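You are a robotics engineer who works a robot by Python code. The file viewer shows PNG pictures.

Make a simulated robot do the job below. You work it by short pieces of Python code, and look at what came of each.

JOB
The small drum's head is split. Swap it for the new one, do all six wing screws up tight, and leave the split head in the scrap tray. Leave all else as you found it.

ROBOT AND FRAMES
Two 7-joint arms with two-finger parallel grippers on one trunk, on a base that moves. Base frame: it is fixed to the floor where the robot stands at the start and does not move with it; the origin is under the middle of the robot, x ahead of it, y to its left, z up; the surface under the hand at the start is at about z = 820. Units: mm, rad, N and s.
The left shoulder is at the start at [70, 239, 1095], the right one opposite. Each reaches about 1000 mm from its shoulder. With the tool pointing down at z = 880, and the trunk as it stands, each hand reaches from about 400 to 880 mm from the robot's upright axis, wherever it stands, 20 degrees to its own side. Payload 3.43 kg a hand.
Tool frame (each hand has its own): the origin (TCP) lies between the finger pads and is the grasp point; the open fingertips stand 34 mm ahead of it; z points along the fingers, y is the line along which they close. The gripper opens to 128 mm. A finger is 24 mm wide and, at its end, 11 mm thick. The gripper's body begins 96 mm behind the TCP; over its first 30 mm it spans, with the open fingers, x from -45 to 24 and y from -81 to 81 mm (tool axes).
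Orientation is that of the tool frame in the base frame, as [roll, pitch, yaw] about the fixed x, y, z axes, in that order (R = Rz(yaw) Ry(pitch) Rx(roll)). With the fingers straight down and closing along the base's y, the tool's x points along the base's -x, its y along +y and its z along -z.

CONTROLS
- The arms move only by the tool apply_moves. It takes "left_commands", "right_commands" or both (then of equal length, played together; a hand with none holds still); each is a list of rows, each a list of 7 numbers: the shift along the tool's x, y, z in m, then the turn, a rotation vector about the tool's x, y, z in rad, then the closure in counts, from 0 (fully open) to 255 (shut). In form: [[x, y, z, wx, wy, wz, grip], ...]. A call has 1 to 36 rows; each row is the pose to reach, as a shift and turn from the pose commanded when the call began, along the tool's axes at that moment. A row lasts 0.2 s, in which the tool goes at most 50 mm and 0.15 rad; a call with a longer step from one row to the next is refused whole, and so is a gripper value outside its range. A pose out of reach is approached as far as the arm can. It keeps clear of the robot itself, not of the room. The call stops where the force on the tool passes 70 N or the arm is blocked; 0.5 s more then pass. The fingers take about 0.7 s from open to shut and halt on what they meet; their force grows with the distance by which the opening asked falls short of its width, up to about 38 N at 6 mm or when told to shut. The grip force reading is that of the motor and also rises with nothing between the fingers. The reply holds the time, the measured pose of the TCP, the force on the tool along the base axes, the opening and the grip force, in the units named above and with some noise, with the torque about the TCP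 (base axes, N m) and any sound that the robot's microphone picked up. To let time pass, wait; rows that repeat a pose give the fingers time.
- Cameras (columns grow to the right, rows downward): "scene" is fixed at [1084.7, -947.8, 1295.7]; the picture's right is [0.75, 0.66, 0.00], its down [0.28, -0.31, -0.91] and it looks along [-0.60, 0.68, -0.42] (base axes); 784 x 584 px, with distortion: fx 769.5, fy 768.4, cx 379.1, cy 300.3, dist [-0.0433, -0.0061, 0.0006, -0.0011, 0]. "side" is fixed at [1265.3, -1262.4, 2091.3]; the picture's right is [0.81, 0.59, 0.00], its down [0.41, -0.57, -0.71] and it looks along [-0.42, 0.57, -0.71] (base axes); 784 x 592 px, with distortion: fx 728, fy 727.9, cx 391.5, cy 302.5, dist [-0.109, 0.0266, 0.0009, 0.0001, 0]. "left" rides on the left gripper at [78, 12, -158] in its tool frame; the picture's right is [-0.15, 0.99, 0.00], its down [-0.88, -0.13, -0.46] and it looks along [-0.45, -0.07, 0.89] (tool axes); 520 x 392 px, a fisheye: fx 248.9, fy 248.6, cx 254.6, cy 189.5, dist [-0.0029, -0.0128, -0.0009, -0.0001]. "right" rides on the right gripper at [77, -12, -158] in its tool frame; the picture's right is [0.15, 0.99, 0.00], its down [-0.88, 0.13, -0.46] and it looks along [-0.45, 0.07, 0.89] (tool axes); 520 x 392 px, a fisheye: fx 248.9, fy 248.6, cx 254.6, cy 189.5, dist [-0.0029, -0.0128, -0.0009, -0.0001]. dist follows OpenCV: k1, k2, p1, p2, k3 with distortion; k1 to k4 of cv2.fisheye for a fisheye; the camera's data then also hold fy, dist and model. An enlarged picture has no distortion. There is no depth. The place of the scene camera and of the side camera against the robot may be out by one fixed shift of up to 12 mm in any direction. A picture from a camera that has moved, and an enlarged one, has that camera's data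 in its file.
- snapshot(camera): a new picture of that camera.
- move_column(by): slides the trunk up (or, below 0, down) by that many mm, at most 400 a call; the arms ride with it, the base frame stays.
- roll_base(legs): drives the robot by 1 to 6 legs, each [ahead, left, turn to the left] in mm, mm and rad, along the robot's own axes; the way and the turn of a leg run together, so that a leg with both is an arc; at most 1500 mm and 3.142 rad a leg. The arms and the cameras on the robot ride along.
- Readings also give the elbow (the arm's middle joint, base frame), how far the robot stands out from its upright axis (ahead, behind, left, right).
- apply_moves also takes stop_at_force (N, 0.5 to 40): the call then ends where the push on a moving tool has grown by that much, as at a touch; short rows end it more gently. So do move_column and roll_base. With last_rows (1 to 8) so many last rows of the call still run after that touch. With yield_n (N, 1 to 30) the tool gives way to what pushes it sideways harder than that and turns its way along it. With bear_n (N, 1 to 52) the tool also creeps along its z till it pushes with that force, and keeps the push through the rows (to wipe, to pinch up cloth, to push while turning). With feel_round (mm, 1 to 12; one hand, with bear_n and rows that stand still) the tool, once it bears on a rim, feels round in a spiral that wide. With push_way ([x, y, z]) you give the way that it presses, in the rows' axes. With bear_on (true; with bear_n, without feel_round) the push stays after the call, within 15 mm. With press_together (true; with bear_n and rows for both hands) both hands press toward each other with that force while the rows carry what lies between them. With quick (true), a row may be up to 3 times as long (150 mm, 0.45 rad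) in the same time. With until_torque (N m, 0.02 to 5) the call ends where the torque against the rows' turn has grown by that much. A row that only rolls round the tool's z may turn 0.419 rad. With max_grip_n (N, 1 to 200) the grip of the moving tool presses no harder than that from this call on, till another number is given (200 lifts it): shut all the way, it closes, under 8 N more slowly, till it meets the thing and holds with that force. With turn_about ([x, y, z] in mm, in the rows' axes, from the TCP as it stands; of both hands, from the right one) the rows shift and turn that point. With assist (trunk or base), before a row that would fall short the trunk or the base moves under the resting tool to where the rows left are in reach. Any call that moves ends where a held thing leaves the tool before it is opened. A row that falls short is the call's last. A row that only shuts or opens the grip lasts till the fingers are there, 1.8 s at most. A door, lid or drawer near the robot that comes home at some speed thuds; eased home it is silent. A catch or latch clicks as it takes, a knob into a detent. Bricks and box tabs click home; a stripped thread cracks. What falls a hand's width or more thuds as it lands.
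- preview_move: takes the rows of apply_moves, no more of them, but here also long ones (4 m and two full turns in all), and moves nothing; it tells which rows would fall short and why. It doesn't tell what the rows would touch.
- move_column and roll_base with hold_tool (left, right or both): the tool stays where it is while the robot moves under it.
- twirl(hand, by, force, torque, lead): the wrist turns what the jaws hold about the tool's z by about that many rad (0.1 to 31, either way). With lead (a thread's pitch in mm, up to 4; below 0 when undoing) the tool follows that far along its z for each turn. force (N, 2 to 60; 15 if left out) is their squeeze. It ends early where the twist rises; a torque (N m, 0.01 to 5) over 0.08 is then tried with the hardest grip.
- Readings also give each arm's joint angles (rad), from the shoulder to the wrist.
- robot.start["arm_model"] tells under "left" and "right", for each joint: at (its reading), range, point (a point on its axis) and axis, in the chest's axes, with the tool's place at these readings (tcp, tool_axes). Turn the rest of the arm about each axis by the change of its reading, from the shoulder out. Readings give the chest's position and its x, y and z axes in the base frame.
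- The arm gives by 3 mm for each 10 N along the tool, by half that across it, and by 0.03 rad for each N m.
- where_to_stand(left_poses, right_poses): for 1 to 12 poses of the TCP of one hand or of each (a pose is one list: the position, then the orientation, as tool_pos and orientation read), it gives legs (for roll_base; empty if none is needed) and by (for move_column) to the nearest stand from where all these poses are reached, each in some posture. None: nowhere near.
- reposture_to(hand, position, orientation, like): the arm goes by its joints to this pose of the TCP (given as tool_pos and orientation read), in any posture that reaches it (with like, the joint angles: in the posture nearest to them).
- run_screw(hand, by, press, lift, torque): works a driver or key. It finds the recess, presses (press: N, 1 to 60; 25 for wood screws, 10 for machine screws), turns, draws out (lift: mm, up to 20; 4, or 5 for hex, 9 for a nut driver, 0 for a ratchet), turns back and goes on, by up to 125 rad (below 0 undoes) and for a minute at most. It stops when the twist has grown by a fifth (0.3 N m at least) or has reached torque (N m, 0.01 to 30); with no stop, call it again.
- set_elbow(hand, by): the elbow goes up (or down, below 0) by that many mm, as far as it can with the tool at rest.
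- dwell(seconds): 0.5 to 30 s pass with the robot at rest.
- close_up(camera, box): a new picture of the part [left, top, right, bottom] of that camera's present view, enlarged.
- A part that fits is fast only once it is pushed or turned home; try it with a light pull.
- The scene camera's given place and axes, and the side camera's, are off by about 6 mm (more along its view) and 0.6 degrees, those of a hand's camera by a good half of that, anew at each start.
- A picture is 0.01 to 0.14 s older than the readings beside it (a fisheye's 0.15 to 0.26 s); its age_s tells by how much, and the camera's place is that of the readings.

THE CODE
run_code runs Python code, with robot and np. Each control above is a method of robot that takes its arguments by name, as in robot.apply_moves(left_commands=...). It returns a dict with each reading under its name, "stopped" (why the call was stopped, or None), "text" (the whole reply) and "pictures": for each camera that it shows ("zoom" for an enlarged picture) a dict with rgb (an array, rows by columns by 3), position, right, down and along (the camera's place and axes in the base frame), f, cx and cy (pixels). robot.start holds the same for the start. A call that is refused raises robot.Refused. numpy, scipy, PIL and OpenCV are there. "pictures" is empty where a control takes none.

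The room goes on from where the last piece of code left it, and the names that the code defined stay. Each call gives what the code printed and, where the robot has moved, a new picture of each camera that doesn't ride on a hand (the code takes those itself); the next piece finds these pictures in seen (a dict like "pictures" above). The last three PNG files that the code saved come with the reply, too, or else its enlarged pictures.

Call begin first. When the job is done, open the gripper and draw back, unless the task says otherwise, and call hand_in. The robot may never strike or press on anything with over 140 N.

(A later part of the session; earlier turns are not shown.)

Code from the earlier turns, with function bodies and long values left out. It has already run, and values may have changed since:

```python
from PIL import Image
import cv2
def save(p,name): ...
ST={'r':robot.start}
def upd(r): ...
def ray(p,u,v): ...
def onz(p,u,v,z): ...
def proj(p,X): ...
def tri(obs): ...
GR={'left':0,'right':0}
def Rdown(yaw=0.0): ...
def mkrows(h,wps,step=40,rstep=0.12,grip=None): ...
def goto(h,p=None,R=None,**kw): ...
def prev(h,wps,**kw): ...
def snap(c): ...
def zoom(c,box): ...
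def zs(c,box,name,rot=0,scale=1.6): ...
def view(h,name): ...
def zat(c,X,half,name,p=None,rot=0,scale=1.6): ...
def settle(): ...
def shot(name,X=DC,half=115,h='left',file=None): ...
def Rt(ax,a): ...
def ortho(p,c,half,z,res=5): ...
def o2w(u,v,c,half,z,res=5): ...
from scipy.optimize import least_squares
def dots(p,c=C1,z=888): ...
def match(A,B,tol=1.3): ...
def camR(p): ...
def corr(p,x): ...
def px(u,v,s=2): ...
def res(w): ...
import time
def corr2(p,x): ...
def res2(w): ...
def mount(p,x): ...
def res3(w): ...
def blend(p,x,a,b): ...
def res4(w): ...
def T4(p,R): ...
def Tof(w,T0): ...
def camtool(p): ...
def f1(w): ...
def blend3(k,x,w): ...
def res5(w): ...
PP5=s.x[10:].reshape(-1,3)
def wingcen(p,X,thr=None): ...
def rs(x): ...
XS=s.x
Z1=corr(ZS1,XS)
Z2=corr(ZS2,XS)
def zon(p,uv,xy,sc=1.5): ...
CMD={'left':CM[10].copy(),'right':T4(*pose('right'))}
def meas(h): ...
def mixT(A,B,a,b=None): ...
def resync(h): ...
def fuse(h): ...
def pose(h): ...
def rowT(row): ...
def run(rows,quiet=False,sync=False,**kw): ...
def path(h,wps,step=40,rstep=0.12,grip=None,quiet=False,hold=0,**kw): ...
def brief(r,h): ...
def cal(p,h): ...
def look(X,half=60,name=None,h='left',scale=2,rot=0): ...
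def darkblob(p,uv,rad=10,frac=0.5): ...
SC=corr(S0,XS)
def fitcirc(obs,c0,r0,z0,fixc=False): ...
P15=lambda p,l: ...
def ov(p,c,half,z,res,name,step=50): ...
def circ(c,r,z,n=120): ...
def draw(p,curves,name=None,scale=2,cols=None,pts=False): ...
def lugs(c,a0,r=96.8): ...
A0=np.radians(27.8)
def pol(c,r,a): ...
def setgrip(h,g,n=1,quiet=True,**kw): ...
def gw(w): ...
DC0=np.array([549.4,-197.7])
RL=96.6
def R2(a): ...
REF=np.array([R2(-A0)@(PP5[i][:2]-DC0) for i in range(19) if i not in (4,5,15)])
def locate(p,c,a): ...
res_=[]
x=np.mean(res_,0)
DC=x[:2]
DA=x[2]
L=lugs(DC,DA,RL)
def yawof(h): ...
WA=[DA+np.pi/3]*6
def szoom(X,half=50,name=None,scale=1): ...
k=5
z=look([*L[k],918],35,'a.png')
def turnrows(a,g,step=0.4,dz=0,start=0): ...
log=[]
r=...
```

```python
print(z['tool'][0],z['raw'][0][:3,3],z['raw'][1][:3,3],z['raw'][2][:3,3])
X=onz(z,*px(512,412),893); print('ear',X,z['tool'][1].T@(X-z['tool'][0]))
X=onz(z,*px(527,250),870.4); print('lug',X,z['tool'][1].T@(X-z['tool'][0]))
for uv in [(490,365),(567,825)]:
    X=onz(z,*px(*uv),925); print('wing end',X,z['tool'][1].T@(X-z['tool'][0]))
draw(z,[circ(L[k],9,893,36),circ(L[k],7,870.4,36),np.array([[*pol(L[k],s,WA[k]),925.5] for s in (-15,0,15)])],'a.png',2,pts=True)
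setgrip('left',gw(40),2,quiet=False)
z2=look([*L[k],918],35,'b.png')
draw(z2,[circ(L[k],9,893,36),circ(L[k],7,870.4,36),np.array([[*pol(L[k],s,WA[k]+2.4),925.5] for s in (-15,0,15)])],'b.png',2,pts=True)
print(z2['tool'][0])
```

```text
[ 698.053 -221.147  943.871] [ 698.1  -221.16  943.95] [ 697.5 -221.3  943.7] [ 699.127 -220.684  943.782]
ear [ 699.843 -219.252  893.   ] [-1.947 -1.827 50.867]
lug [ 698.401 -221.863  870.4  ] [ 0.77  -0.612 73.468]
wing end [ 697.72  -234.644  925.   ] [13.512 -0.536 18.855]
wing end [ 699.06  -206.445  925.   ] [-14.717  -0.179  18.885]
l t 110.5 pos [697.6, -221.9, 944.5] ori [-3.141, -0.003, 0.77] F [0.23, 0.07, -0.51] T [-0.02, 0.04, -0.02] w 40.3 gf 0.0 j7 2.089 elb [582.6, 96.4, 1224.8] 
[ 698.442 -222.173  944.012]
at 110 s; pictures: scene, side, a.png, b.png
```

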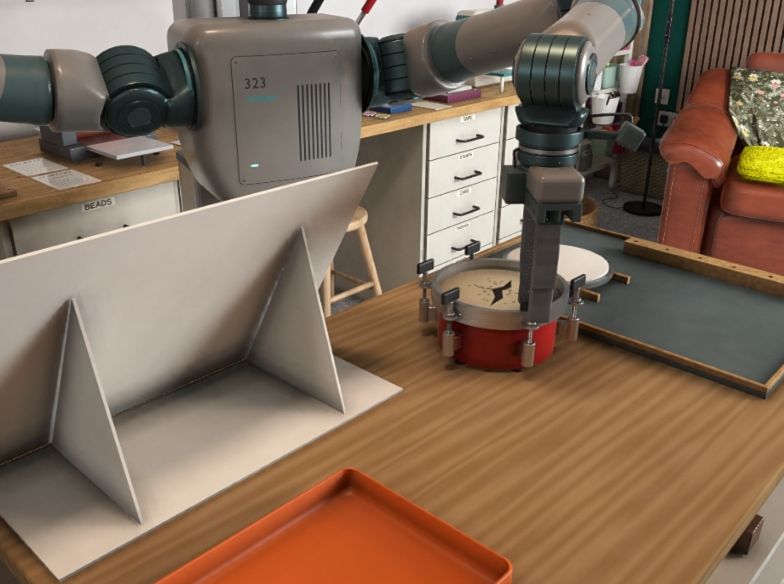

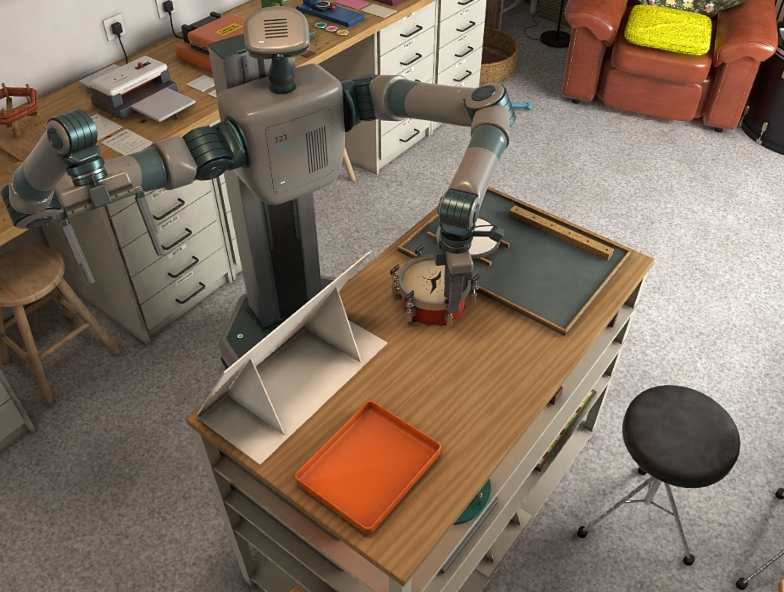

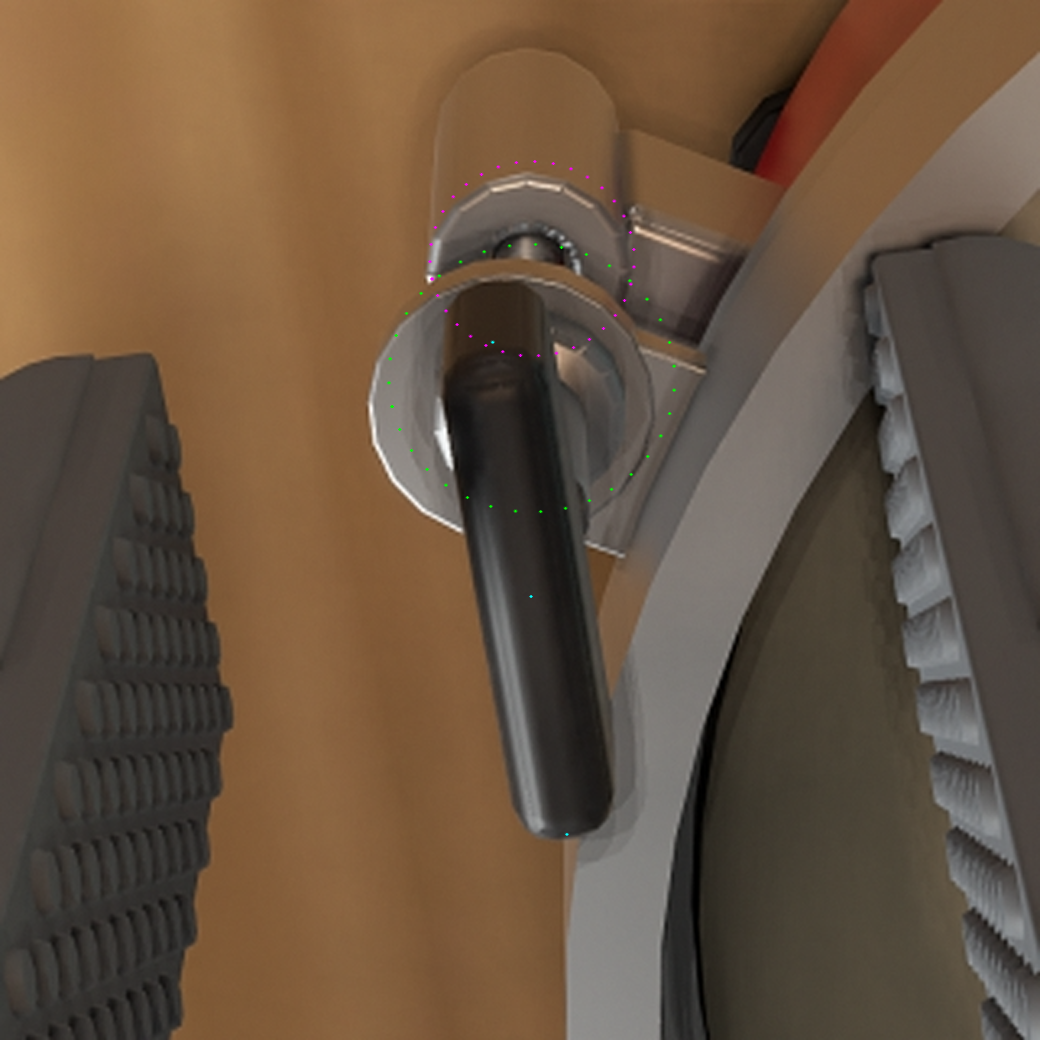

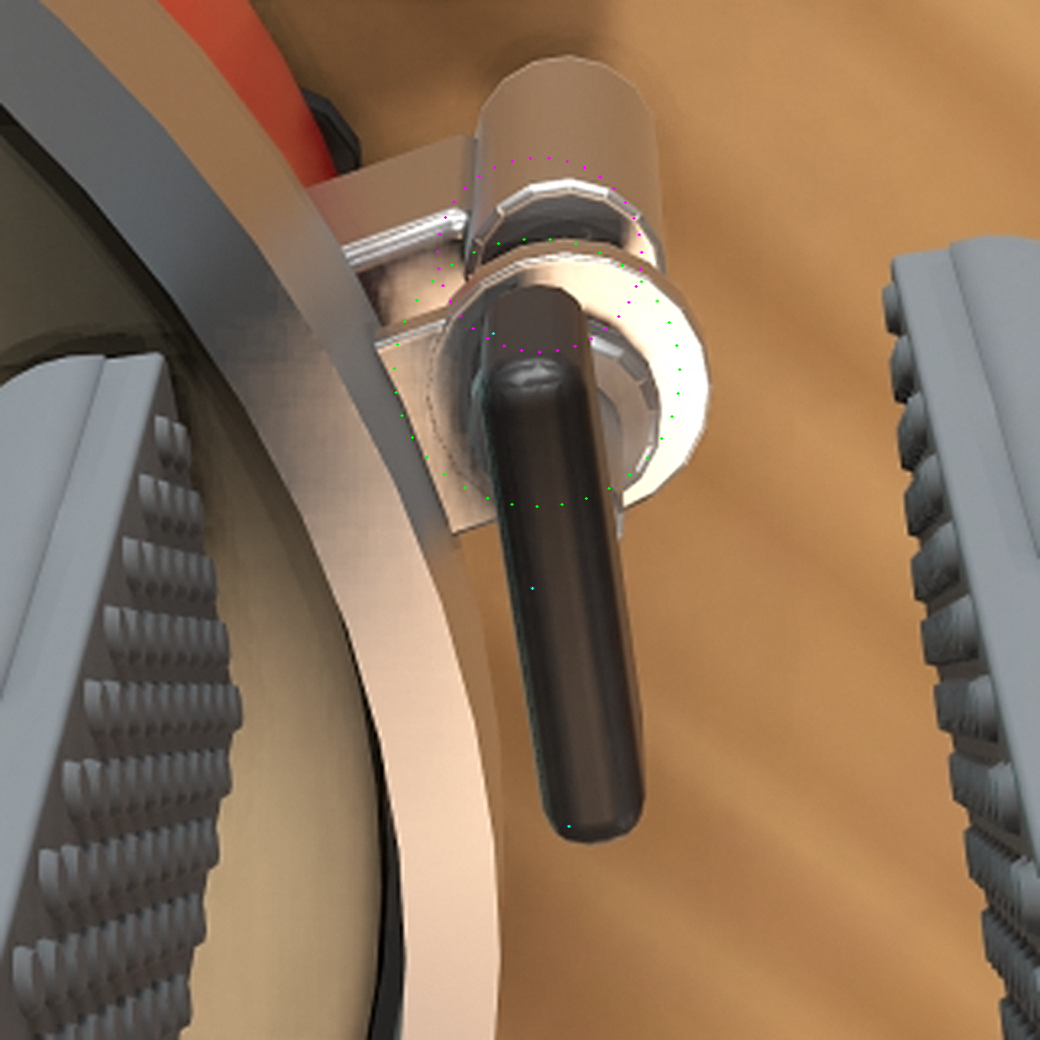

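```python
from scipy.optimize import minimize
def hullpts(p,P3,n=120):
    uv=proj(p,P3).astype(np.float32); h=cv2.convexHull(uv)[:,0].astype(float)
    h=np.vstack([h,h[:1]]); d=np.diff(h,axis=0); l=np.linalg.norm(d,axis=1); s=np.r_[0,np.cumsum(l)]
    t=(np.arange(n)+0.5)/n*s[-1]; i=np.clip(np.searchsorted(s,t)-1,0,len(l)-1)
    pts=h[i]+d[i]*((t-s[i])/np.maximum(l[i],1e-9))[:,None]; nn=np.stack([d[i,1],-d[i,0]],1)/np.maximum(l[i],1e-9)[:,None]
    if ((pts-pts.mean(0))*nn).sum()<0: nn=-nn
    return pts,nn
g_=np.array([[np.cos(a)*np.cos(b),np.sin(a)*np.cos(b),np.sin(b)] for a in np.linspace(0,np.pi/2,4) for b in np.linspace(0,np.pi/2,4)])
def wingpts(c,a,dims):
    hx,hy,hz,rr=dims
    o=np.array([hx-rr,hy-rr,hz-rr])+rr*g_
    P=np.vstack([o*[i,j,k_] for i in(1,-1) for j in(1,-1) for k_ in(1,-1)])
    return P@Rt('z',a).T+c
def samp(img,pts):
    return cv2.remap(img,pts[:,0].astype(np.float32)[None],pts[:,1].astype(np.float32)[None],cv2.INTER_LINEAR,borderMode=cv2.BORDER_REPLICATE)[0]
def prep(p,s): return np.log(cv2.GaussianBlur(p['rgb'].astype(np.float32),(0,0),s)+25)
def escore(img,pts,nn,d,signed=True):
    e=samp(img,pts+nn*d)-samp(img,pts-nn*d)
    v=e.mean(1)+0.5*np.abs(e-e.mean(1,keepdims=True)).sum(1) if signed else np.linalg.norm(e,axis=1)/1.7
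    return np.mean(np.tanh(v/0.5))
WD=[15,3,7,2]
def fitwing(p,c,a,rng=3,arng=0.0,name=None,dims=None):
    dims=dims or WD; c=np.array(c,float)
    mmpx=np.linalg.norm(c-p['position'])/p['f']
    i1=prep(p,0.35/mmpx); i2=prep(p,1.0); best=(-9,)
    for da in (np.arange(-arng,arng+1e-6,0.08) if arng else [0]):
        pts,nn=hullpts(p,wingpts(c,a+da,dims)); u0=proj(p,c)[0]
        J=np.stack([proj(p,c+[1,0,0])[0]-u0,proj(p,c+[0,1,0])[0]-u0],1)
        for dx in np.arange(-rng,rng+.01,0.5):
            for dy in np.arange(-rng,rng+.01,0.5):
                s=escore(i1,pts+J@[dx,dy],nn,0.5/mmpx)
                if s>best[0]: best=(s,dx,dy,da)
    f=lambda w:-escore(i2,*hullpts(p,wingpts(c+[w[0],w[1],0],a+w[2]/15,dims)),2.0)
    w0=np.array([best[1],best[2],best[3]*15])
    s=minimize(f,w0,method='Nelder-Mead',options=dict(initial_simplex=np.vstack([w0,w0+0.3*np.eye(3)]),xatol=0.01,fatol=1e-4))
    c2=c+[s.x[0],s.x[1],0]; a2=a+s.x[2]/15
    if name:
        im=cv2.resize(p['rgb'],None,fx=1.5,fy=1.5,interpolation=cv2.INTER_CUBIC); pts,_=hullpts(p,wingpts(c2,a2,dims),60)
        for q in (pts+0.5)*1.5-0.5: cv2.circle(im,(int(q[0]*16),int(q[1]*16)),14,(0,255,0),-1,cv2.LINE_AA,4)
        Image.fromarray(im).save(name)
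    return c2,a2,-s.fun
# fit the wing's size in the scene and hand pictures
for p,c,a in [(z,[698.4,-220.4,918.5],WA[5]),(z2,[697,-222,918.8],WA[5]+2.4),(Z2,[631.6,-249.5,918.8],A0+np.pi/3),(Z1,[464.2,-243,918.4],A0+np.pi/3)]:
    c,a,s=fitwing(p,c,a); i2=prep(p,1.0)
    w0=np.array([0,0,0,*WD],float)
    s2=minimize(lambda w:-escore(i2,*hullpts(p,wingpts(c+[w[0],w[1],0],a+w[2]/15,w[3:])),2.0),w0,method='Nelder-Mead',options=dict(initial_simplex=np.vstack([w0,w0+0.4*np.eye(7)]),maxiter=1500))
    print(c,a,s,s2.x,-s2.fun)
fitwing(z,[698.4,-220.4,918.5],WA[5],name='a.png');fitwing(Z2,[631.6,-249.5,918.8],A0+np.pi/3,name='b.png')
```

```text
[ 698.418 -220.14   918.5  ] 1.51708587954947 0.6195303201675415 [ 0.018 -0.005  0.044 15.021  2.987  7.25   2.317] 0.6335817575454712
[ 697.939 -223.587  918.8  ] 3.8999615430421306 0.6625811457633972 [ 0.005 -0.028 -0.02  14.93   2.885  7.352  2.354] 0.732584536075592
[ 631.614 -249.53   918.8  ] 1.552641177171104 0.7866913676261902 [-0.042  0.044 -0.275 14.75   2.919  7.304  2.104] 0.8100671768188477
[ 464.497 -243.039  918.4  ] 1.5557021316144979 0.7917051911354065 [-0.056  0.163 -0.207 14.909  2.841  7.299  2.102] 0.8119814991950989
at 110 s; pictures: a.png, b.png
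```

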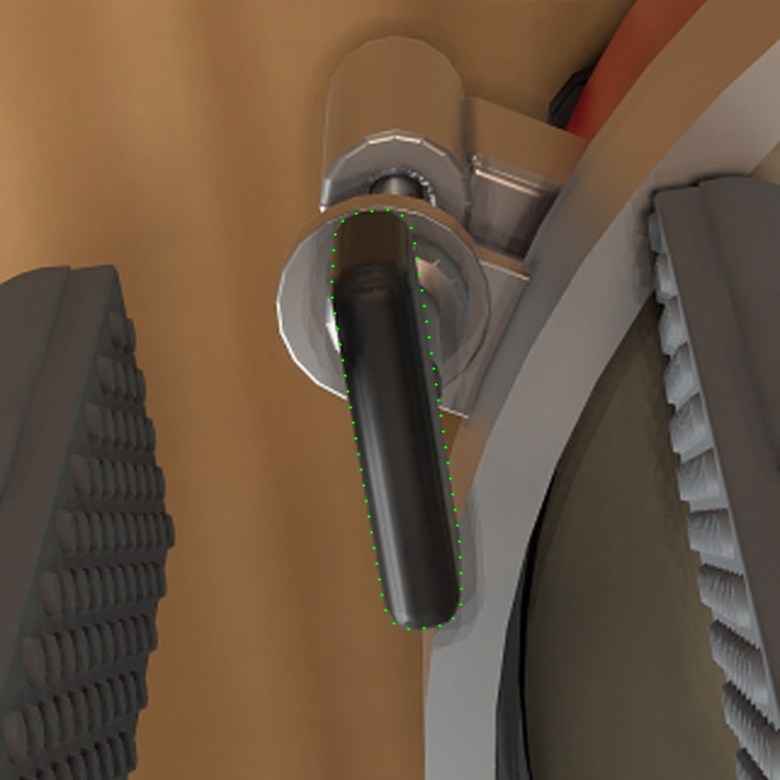

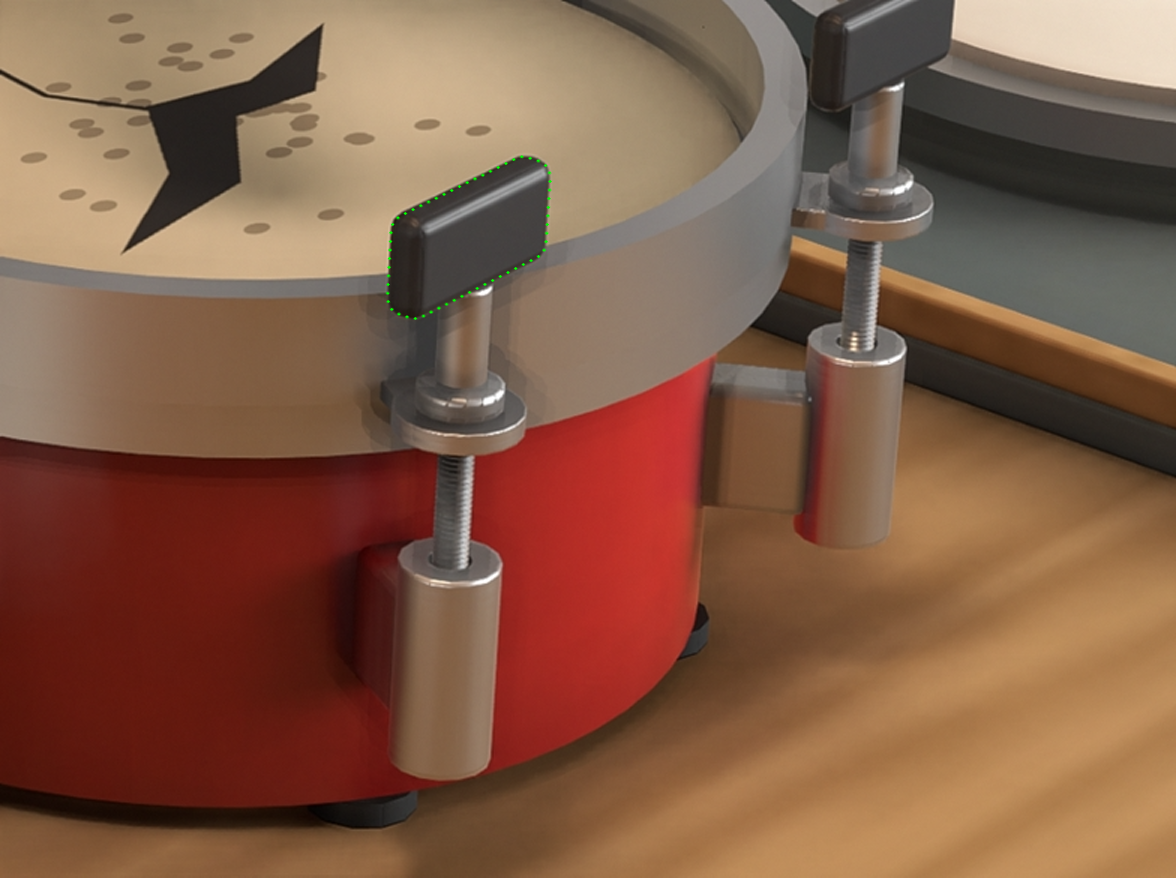

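```python
WD=[15,2.9,7.3,2.3]
WZ=[918.7]*6; WZ[5]=919.0; WA[5]+=2.4
LP=[l.copy() for l in L]; LP[5]=np.array([697.9,-223.5])
YW={'left':WA[5]}   # unwrapped yaw of the left hand
def wrap(a,per=np.pi): return (a+per/2)%per-per/2
def yawU(h='left'):
    y=yawof(h); j=ST['r'][h+'_joint angles'][6]
    return y+2*np.pi*round(((j+1.7)-y)/(2*np.pi))
def turnto(h,pos,yaw,grip=None,step=40,quiet=True,**kw):
    # move with the fingers down to an unwrapped yaw
    y0=yawU(h); p0,_=pose(h); n=max(1,int(np.ceil(abs(yaw-y0)/2.0))); pos=p0 if pos is None else np.array(pos,float)
    return path(h,[(p0+(pos-p0)*i/n,Rdown(y0+(yaw-y0)*i/n)) for i in range(1,n+1)],step=step,rstep=0.14,grip=grip,quiet=quiet,**kw)
def centre(c,a,name=None,tol=0.35,rng=4,arng=0.0,tries=3,h='left'):
    c=np.array(c,float)
    for it in range(tries):
        z=look(c,35,h=h); c,a,s=fitwing(z,c,a,rng=rng if it==0 else 2,arng=arng if it==0 else 0,name=name)
        tp,tR=z['tool']; e=tR.T@(c-tp); da=wrap(a-np.arctan2(-tR[1,0],-tR[0,0]))
        print('   wing',c.round(2),round(a,3),'score',round(s,2),'e',e.round(2),'da',round(da,3))
        assert s>0.3 and abs(da)<0.5,'wing fit poor'
        if np.hypot(e[0],e[1])<tol and abs(da)<0.03: break
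        if it==tries-1: break
        run({h:[[e[0]/1000*f,e[1]/1000*f,0,0,0,float(-da*f),GR[h]] for f in (1/3,2/3,1,1)]},quiet=True)
    return c,a,e
def over(k,yaw,zup=968):
    p,_=pose('left')
    if p[2]<zup-2: goto('left',[p[0],p[1],zup],step=20,quiet=True)
    turnto('left',[*LP[k],zup],yaw,grip=gw(40))
    r=goto('left',[*LP[k],WZ[k]+25.5],Rdown(yaw),step=6,stop_at_force=6,quiet=True,hold=1)
    assert not r['stopped']
def slacken(k,name=None):
    yaw=WA[k]
    over(k,yaw)
    c,a,e=centre([*LP[k],WZ[k]],yaw,name)
    setgrip('left',255,2)
    r=run({'left':turnrows(0.06,255,0.02)+[turnrows(0.06,255)[-1]]*2},quiet=True); t1=r['left_torque'][2]
    r=run({'left':turnrows(0.6,255,0.08)+turnrows(1.74,255,0.3,start=0.6)},quiet=True)
    print(k,'breakaway',t1,'end',r['left_torque'],r['left_contact_force'],'j7',r['left_joint angles'][6])
    setgrip('left',gw(40),1)
    z=look(c,35); c,a,s=fitwing(z,c+[0,0,0.3],a+2.4); print('   after',c,a,s)
    LP[k]=c[:2]; WA[k]=a; WZ[k]=c[2]
slacken(2,'a.png'); slacken(0,'b.png')
```

```text
wing [ 538.13 -115.67  918.7 ] 1.483 score 0.34 e [ 1.57 -0.46 25.51] da -0.028
   wing [ 537.33 -115.71  918.7 ] 1.502 score 0.39 e [ 0.49  0.81 26.1 ] da 0.019
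   wing [ 538.06 -115.83  918.7 ] 1.484 score 0.39 e [-0.32 -0.88 26.04] da -0.015
2 breakaway -0.27 end [-0.1, 0.0, -0.04] [-0.9, -3.6, 2.4] j7 2.538
   after [ 536.945 -116.82   919.   ] 3.8989266018123807 0.7482380270957947
   wing [ 702.8  -125.95  918.7 ] 1.502 score 0.5 e [ 1.38  1.27 25.28] da -0.007
   wing [ 702.14 -125.03  918.7 ] 1.505 score 0.44 e [-0.9   1.   25.33] da 0.003
   wing [ 702.35 -124.74  918.7 ] 1.494 score 0.46 e [-0.48 -0.47 25.67] da -0.009
0 breakaway -0.27 end [0.02, 0.0, -0.03] [-1.7, -0.5, 3.3] j7 2.089
   after [ 700.515 -125.595  919.   ] 3.894393425882803 0.6963540315628052
at 140 s; pictures: scene, side, a.png, b.png
```

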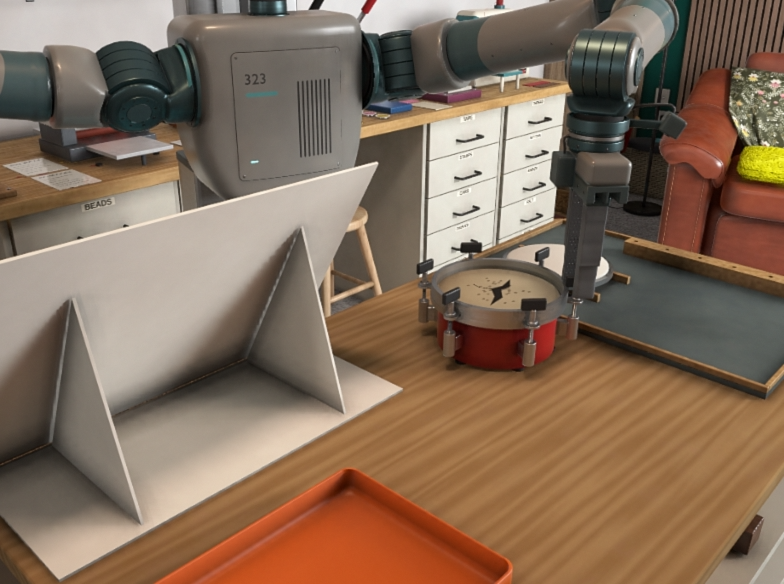

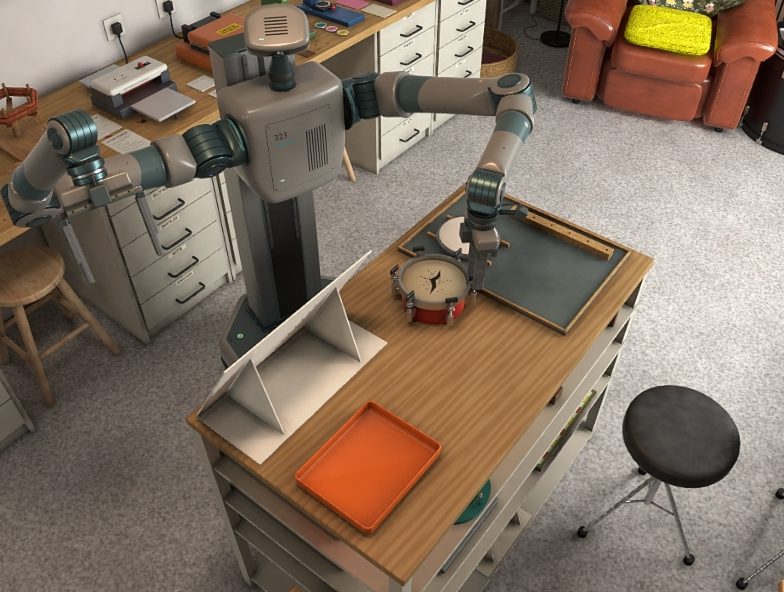

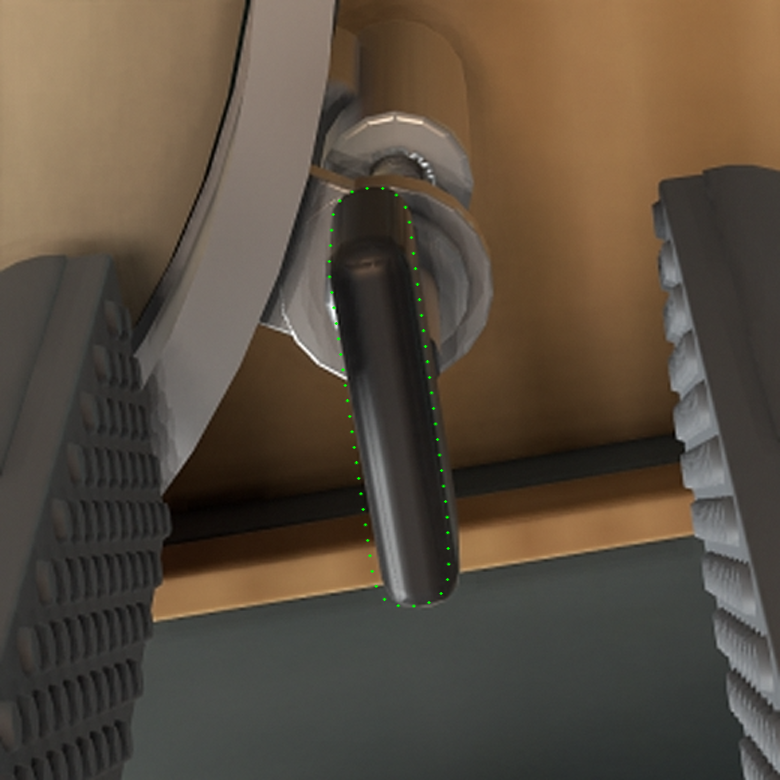

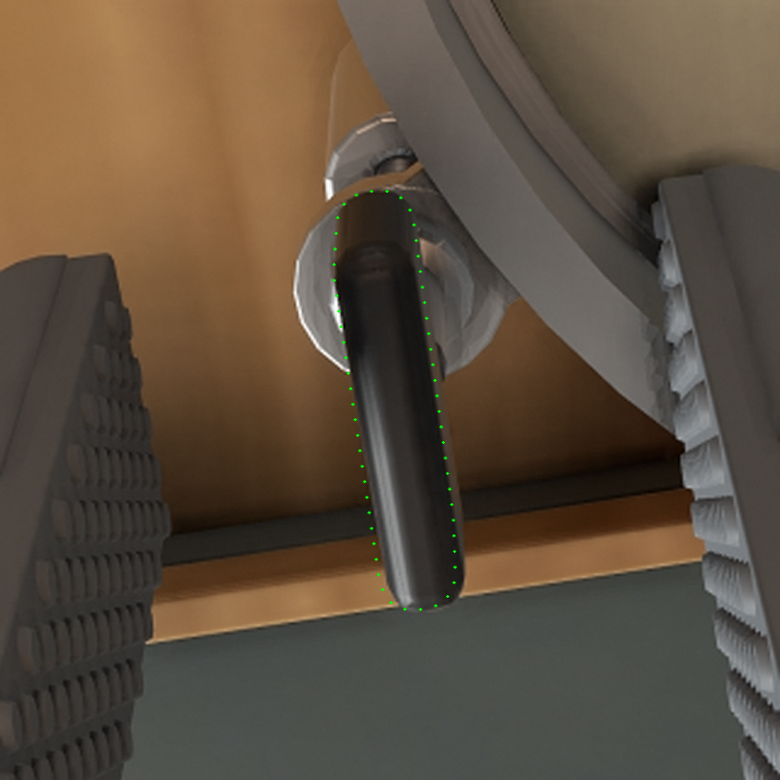

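```python
def prep(p,s,op=0):
    im=p['rgb']
    if op>=3: im=cv2.morphologyEx(im,cv2.MORPH_OPEN,cv2.getStructuringElement(cv2.MORPH_ELLIPSE,(op,op)))
    return np.log(cv2.GaussianBlur(im.astype(np.float32),(0,0),s)+25)
def escore(img,pts,nn,d,signed=True):
    e=samp(img,pts+nn*d)-samp(img,pts-nn*d)
    ch=np.abs(e-e.mean(1,keepdims=True)).sum(1)
    v=0.7*np.maximum(e.mean(1),-0.3*e.mean(1))+1.3*ch if signed else np.abs(e.mean(1))+ch
    return np.mean(np.tanh(v/0.5))
zz=look([*LP[0],WZ[0]],35); print(fitwing(zz,[*LP[0],WZ[0]],WA[0]))
def centre(c,a,name=None,tol=0.6,rng=4,arng=0.0,tries=3,h='left'):
    c=np.array(c,float)
    for it in range(tries):
        z=look(c,35,h=h); c,a,s=fitwing(z,c,a,rng=rng if it==0 else 2,arng=arng if it==0 else 0,name=name)
        tp,tR=z['tool']; e=tR.T@(c-tp); da=wrap(a-np.arctan2(-tR[1,0],-tR[0,0]))
        print('   wing',c.round(2),round(a,3),'score',round(s,2),'e',e.round(2),'da',round(da,3))
        assert s>0.3 and abs(da)<0.5,'wing fit poor'
        if np.hypot(e[0],e[1])<tol and abs(da)<0.04: break
        if it==tries-1: break
        run({h:[[e[0]/1000*f,e[1]/1000*f,0,0,0,float(-da*f),GR[h]] for f in (.3,.6,.85,.85)]},quiet=True)
    return c,a,e
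slacken(3,'a.png'); slacken(1,'b.png')
over(4,WA[4]); brief(ST['r'],'left')
szoom([580,-330,1085],60,'c.png')
```

```text
(array([ 700.538, -125.569,  919.   ]), np.float64(3.8983106493599857), np.float64(0.6924536824226379))
   wing [ 530.26 -212.35  918.7 ] 1.517 score 0.55 e [ 2.02  0.91 25.7 ] da 0.007
   wing [ 530.13 -212.84  918.7 ] 1.524 score 0.55 e [ 0.33  0.58 25.26] da 0.011
   wing [ 529.99 -211.92  918.7 ] 1.524 score 0.56 e [-0.86 -0.24 25.52] da 0.002
3 breakaway -0.28 end [-0.03, -0.05, -0.03] [1.2, 2.5, -0.5] j7 2.606
   after [ 529.769 -212.545  919.   ] 3.922163213567392 0.704724907875061
   wing [618.82 -66.77 918.7 ] 1.527 score 0.39 e [-4.13  5.   25.37] da 0.016
   wing [617.84 -71.33 918.7 ] 1.53 score 0.54 e [ 3.8   1.66 25.67] da 0.009
   wing [618.8  -72.64 918.7 ] 1.529 score 0.51 e [ 1.52 -0.84 25.71] da -0.001
1 breakaway -0.27 end [-0.02, 0.03, -0.04] [-0.3, -4.8, 1.3] j7 2.347
   after [618.899 -71.65  919.   ] 3.927502171250967 0.699621856212616
l t 176.0 pos [611.0, -263.7, 942.6] ori [-3.141, 0.005, -1.628] F [-0.1, 0.1, -0.4] T [-0.02, -0.03, 0.02] w 40.3 gf 0.1 j7 -0.009 elb [594.5, 76.0, 1166.3]
at 176 s; pictures: scene, side, a.png, b.png, c.png
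```

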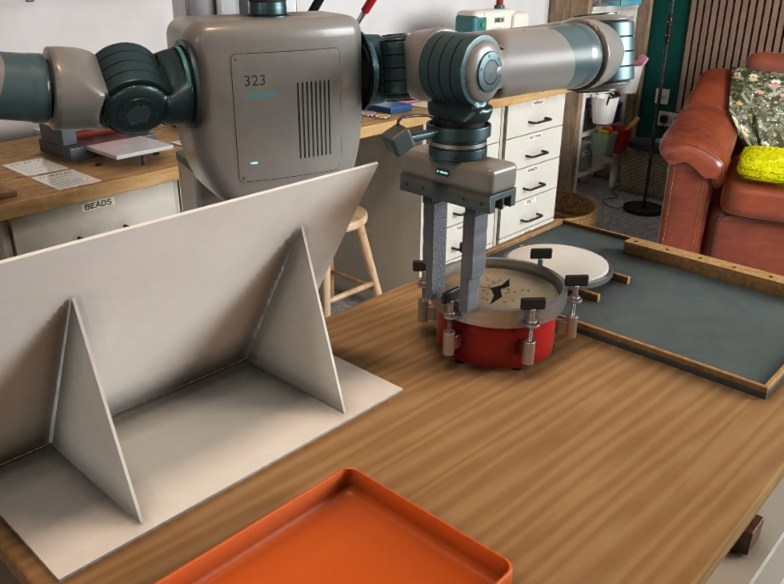

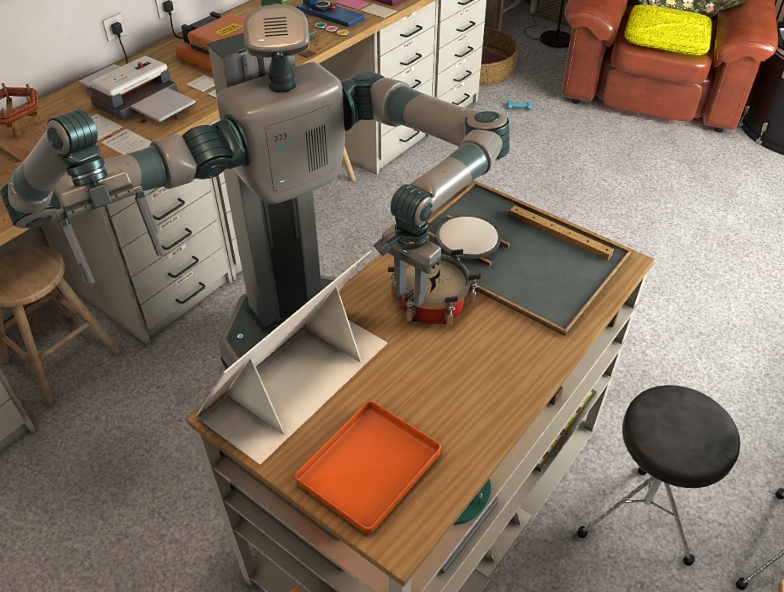

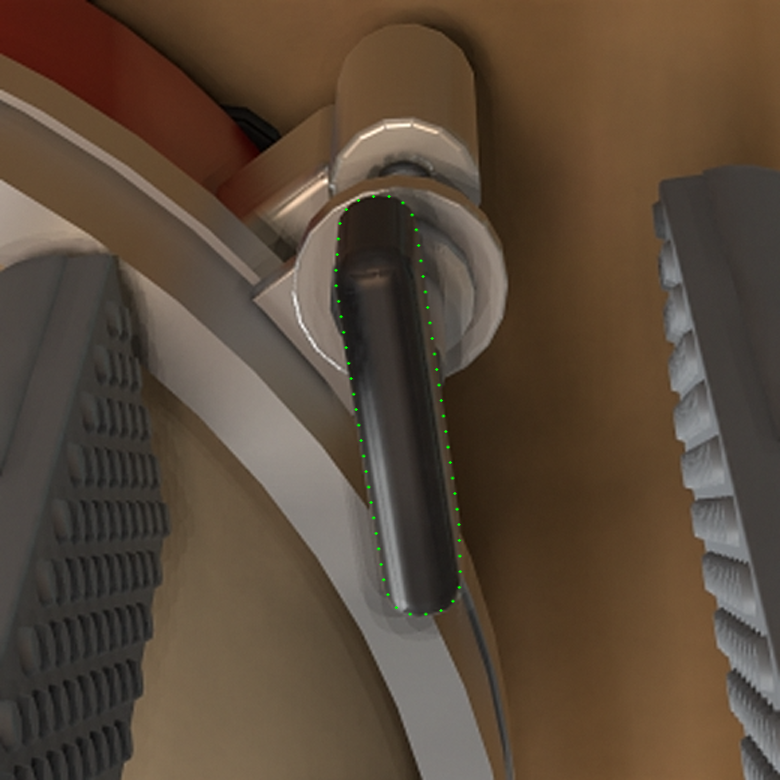

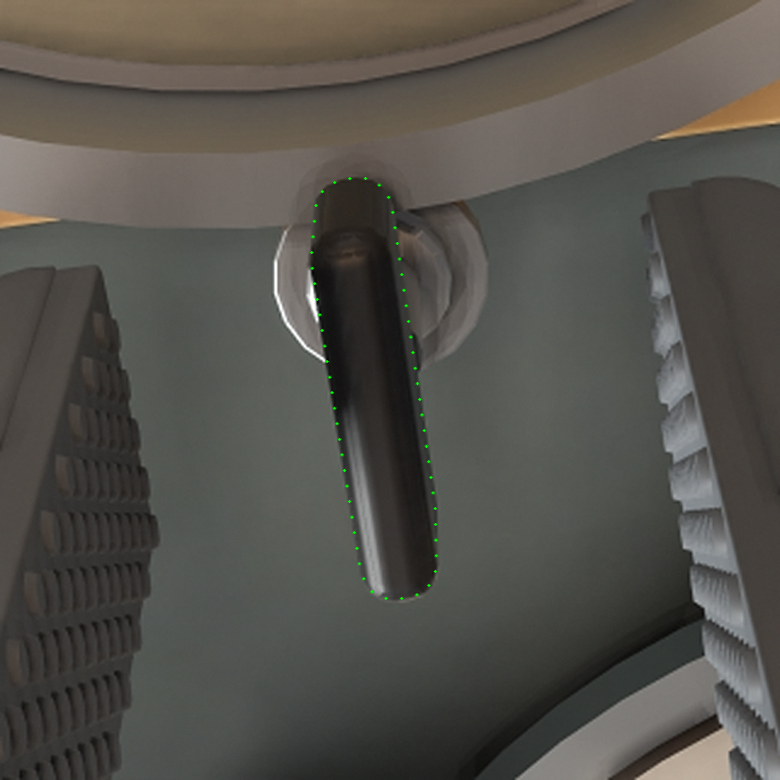

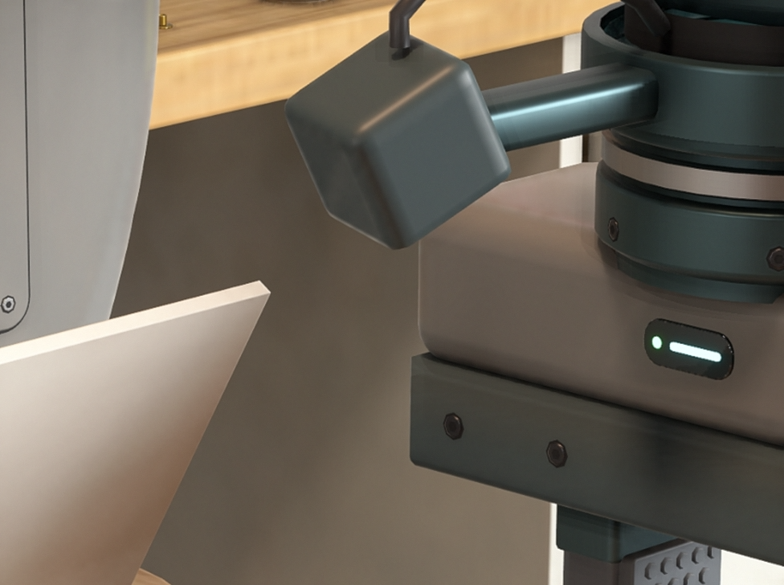

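```python
print(zon(szoom([580,-330,1085],60),(400,248),[600,-362],1))
k=4
c,a,e=centre([*LP[k],WZ[k]],WA[k],rng=6,name='a.png')
def collar(k,name=None): return szoom([*LP[k],893],40,name)
LP[k]=c[:2]
C_=[collar(k)]
setgrip('left',255,2)
r=run({'left':turnrows(0.06,255,0.02)+[turnrows(0.06,255)[-1]]*2},quiet=True); print(r['left_torque'])
r=run({'left':turnrows(0.6,255,0.08)+turnrows(2.0,255,0.3,start=0.6)})
C_.append(collar(k))
def stroke(dz,sgn=1,a=np.pi,g=255,step=0.4,quiet=False,**kw):
    # open, go back half a turn (and shift by dz), shut, turn half a turn
    go=gw(40); rows=[[0,0,0,0,0,0,go]]
    rows+=turnrows(-sgn*np.pi,go,0.4)
    last=list(rows[-1]); last[2]=-dz/1000; rows+=[last,list(last)]
    l2=list(last); l2[6]=g; rows+=[l2]
    for rw in turnrows(sgn*a,g,step,start=-sgn*np.pi): rw[2]=-dz/1000; rows.append(rw)
    rows+=[rows[-1]]*2
    return run({'left':rows},quiet=quiet,**kw)
for i in range(2):
    r=stroke(0.6); C_.append(collar(k))
save({'rgb':np.hstack([c_['rgb'][:,250:530] for c_ in C_])},'b.png')
```

```text
[ 604.988 -357.833 1101.662]
   wing [ 609.78 -263.26  918.7 ] 1.511 score 0.54 e [-0.54  1.79 24.77] da -0.001
   wing [ 608.97 -262.51  918.7 ] 1.511 score 0.54 e [-0.92  1.46 24.59] da -0.001
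   wing [ 608.83 -262.52  918.7 ] 1.518 score 0.53 e [ 0.19  0.6  24.95] da 0.006
[-0.03, 0.0, -0.25]
l t 183.4 pos [608.5, -263.9, 943.9] ori [3.138, 0.005, 1.03] F [0.6, -3.9, 0.1] T [-0.08, -0.06, -0.02] w 5.2 gf 37.9 j7 2.628 elb [582.9, 82.6, 1208.9] 
l t 188.8 pos [608.7, -262.8, 944.6] ori [-3.141, 0.005, 1.029] F [-0.18, -3.81, 2.02] T [-0.14, -0.06, -0.02] w 5.2 gf 37.9 j7 2.623 elb [585.3, 77.1, 1208.9] 
l t 195.2 pos [608.3, -262.8, 945.0] ori [3.137, 0.004, 1.031] F [-0.21, -4.14, 0.14] T [-0.03, -0.07, -0.04] w 5.2 gf 38.0 j7 2.63 elb [582.1, 80.2, 1211.2]
at 195 s; pictures: scene, side, a.png, b.png
```

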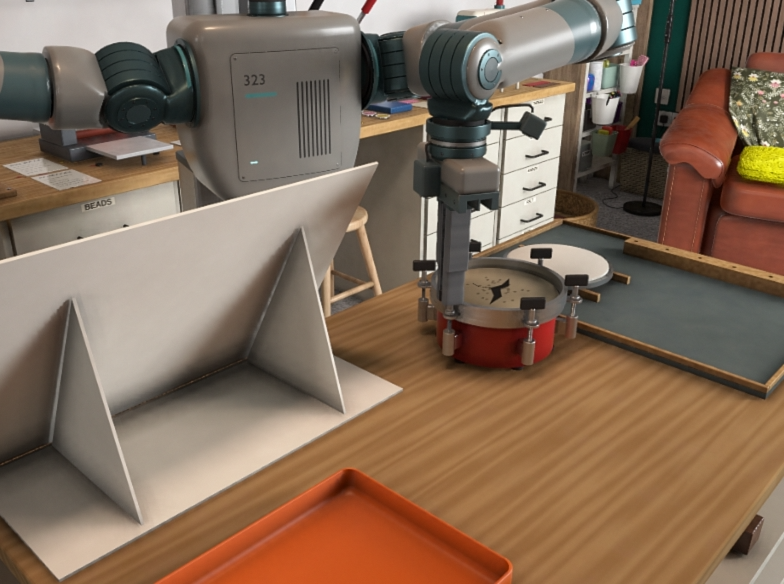

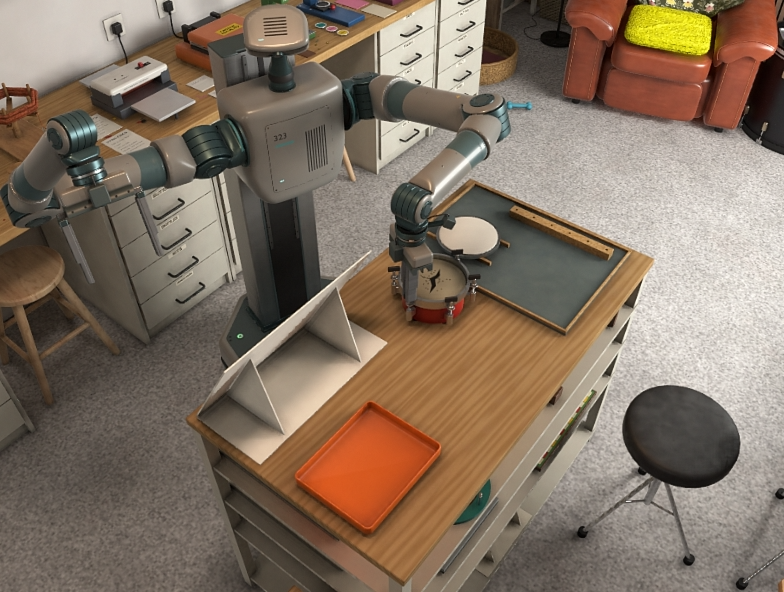

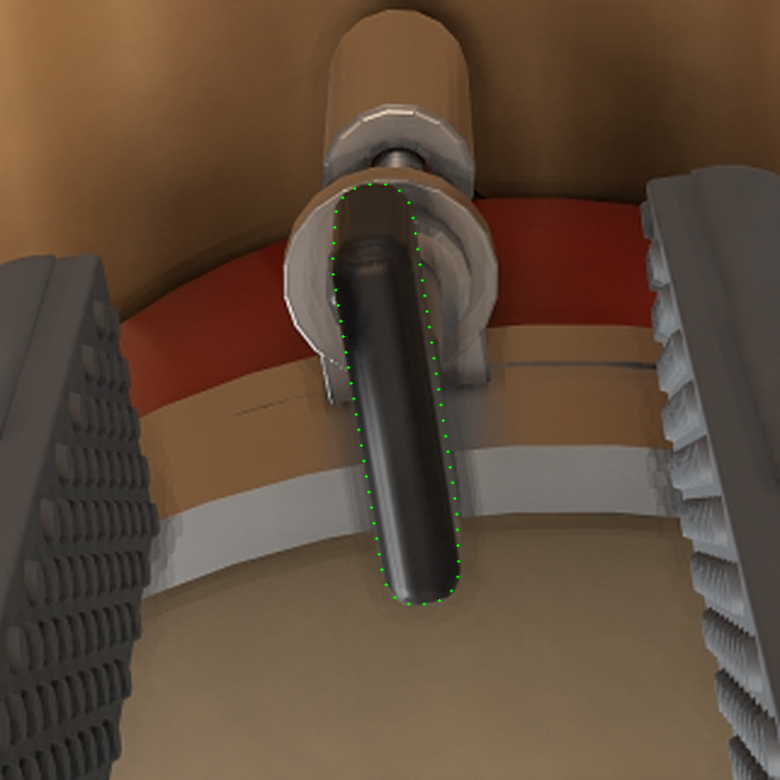

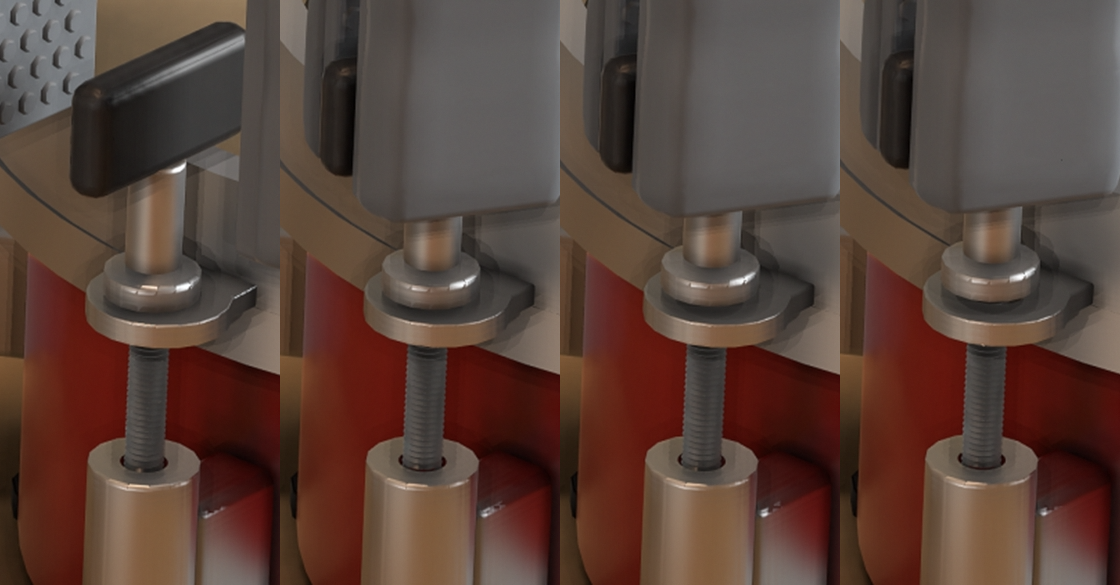

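```python
t0=time.time()
C_=C_[:1]
for i in range(6):
    r=stroke(0.35); C_.append(collar(k))
save({'rgb':np.hstack([c_['rgb'][:,300:500] for c_ in C_])},'b.png'); print(time.time()-t0)
```

```text
l t 201.5 pos [608.1, -263.2, 946.2] ori [3.141, 0.005, 1.031] F [-1.86, -1.59, 0.22] T [-0.03, 0.0, -0.02] w 5.2 gf 38.4 j7 2.628 elb [584.6, 77.9, 1204.4] 
l t 207.0 pos [608.3, -262.9, 946.2] ori [3.141, 0.005, 1.026] F [-1.31, -2.14, 0.11] T [-0.11, 0.02, -0.06] w 5.2 gf 38.1 j7 2.627 elb [584.1, 81.5, 1209.3] 
l t 212.6 pos [608.3, -262.7, 946.1] ori [3.141, 0.003, 1.024] F [0.22, -0.99, -0.51] T [-0.06, -0.04, -0.05] w 5.2 gf 38.3 j7 2.628 elb [586.0, 78.9, 1201.2] 
l t 218.1 pos [609.4, -264.3, 946.7] ori [3.139, 0.005, 1.033] F [-0.28, -3.49, 0.12] T [-0.02, 0.0, -0.03] w 5.2 gf 37.8 j7 2.634 elb [582.4, 78.4, 1204.2] 
l t 223.5 pos [608.5, -264.9, 947.6] ori [3.138, 0.006, 1.033] F [0.95, -3.42, 2.44] T [-0.05, -0.05, -0.04] w 5.2 gf 38.0 j7 2.63 elb [587.8, 76.4, 1207.4] 
l t 229.4 pos [610.0, -263.4, 946.8] ori [-3.14, 0.005, 1.028] F [-2.14, -1.95, 0.58] T [-0.04, 0.07, -0.01] w 5.2 gf 38.0 j7 2.628 elb [586.6, 78.7, 1203.8] 
36.635934829711914
at 229 s; pictures: scene, side, b.png
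```

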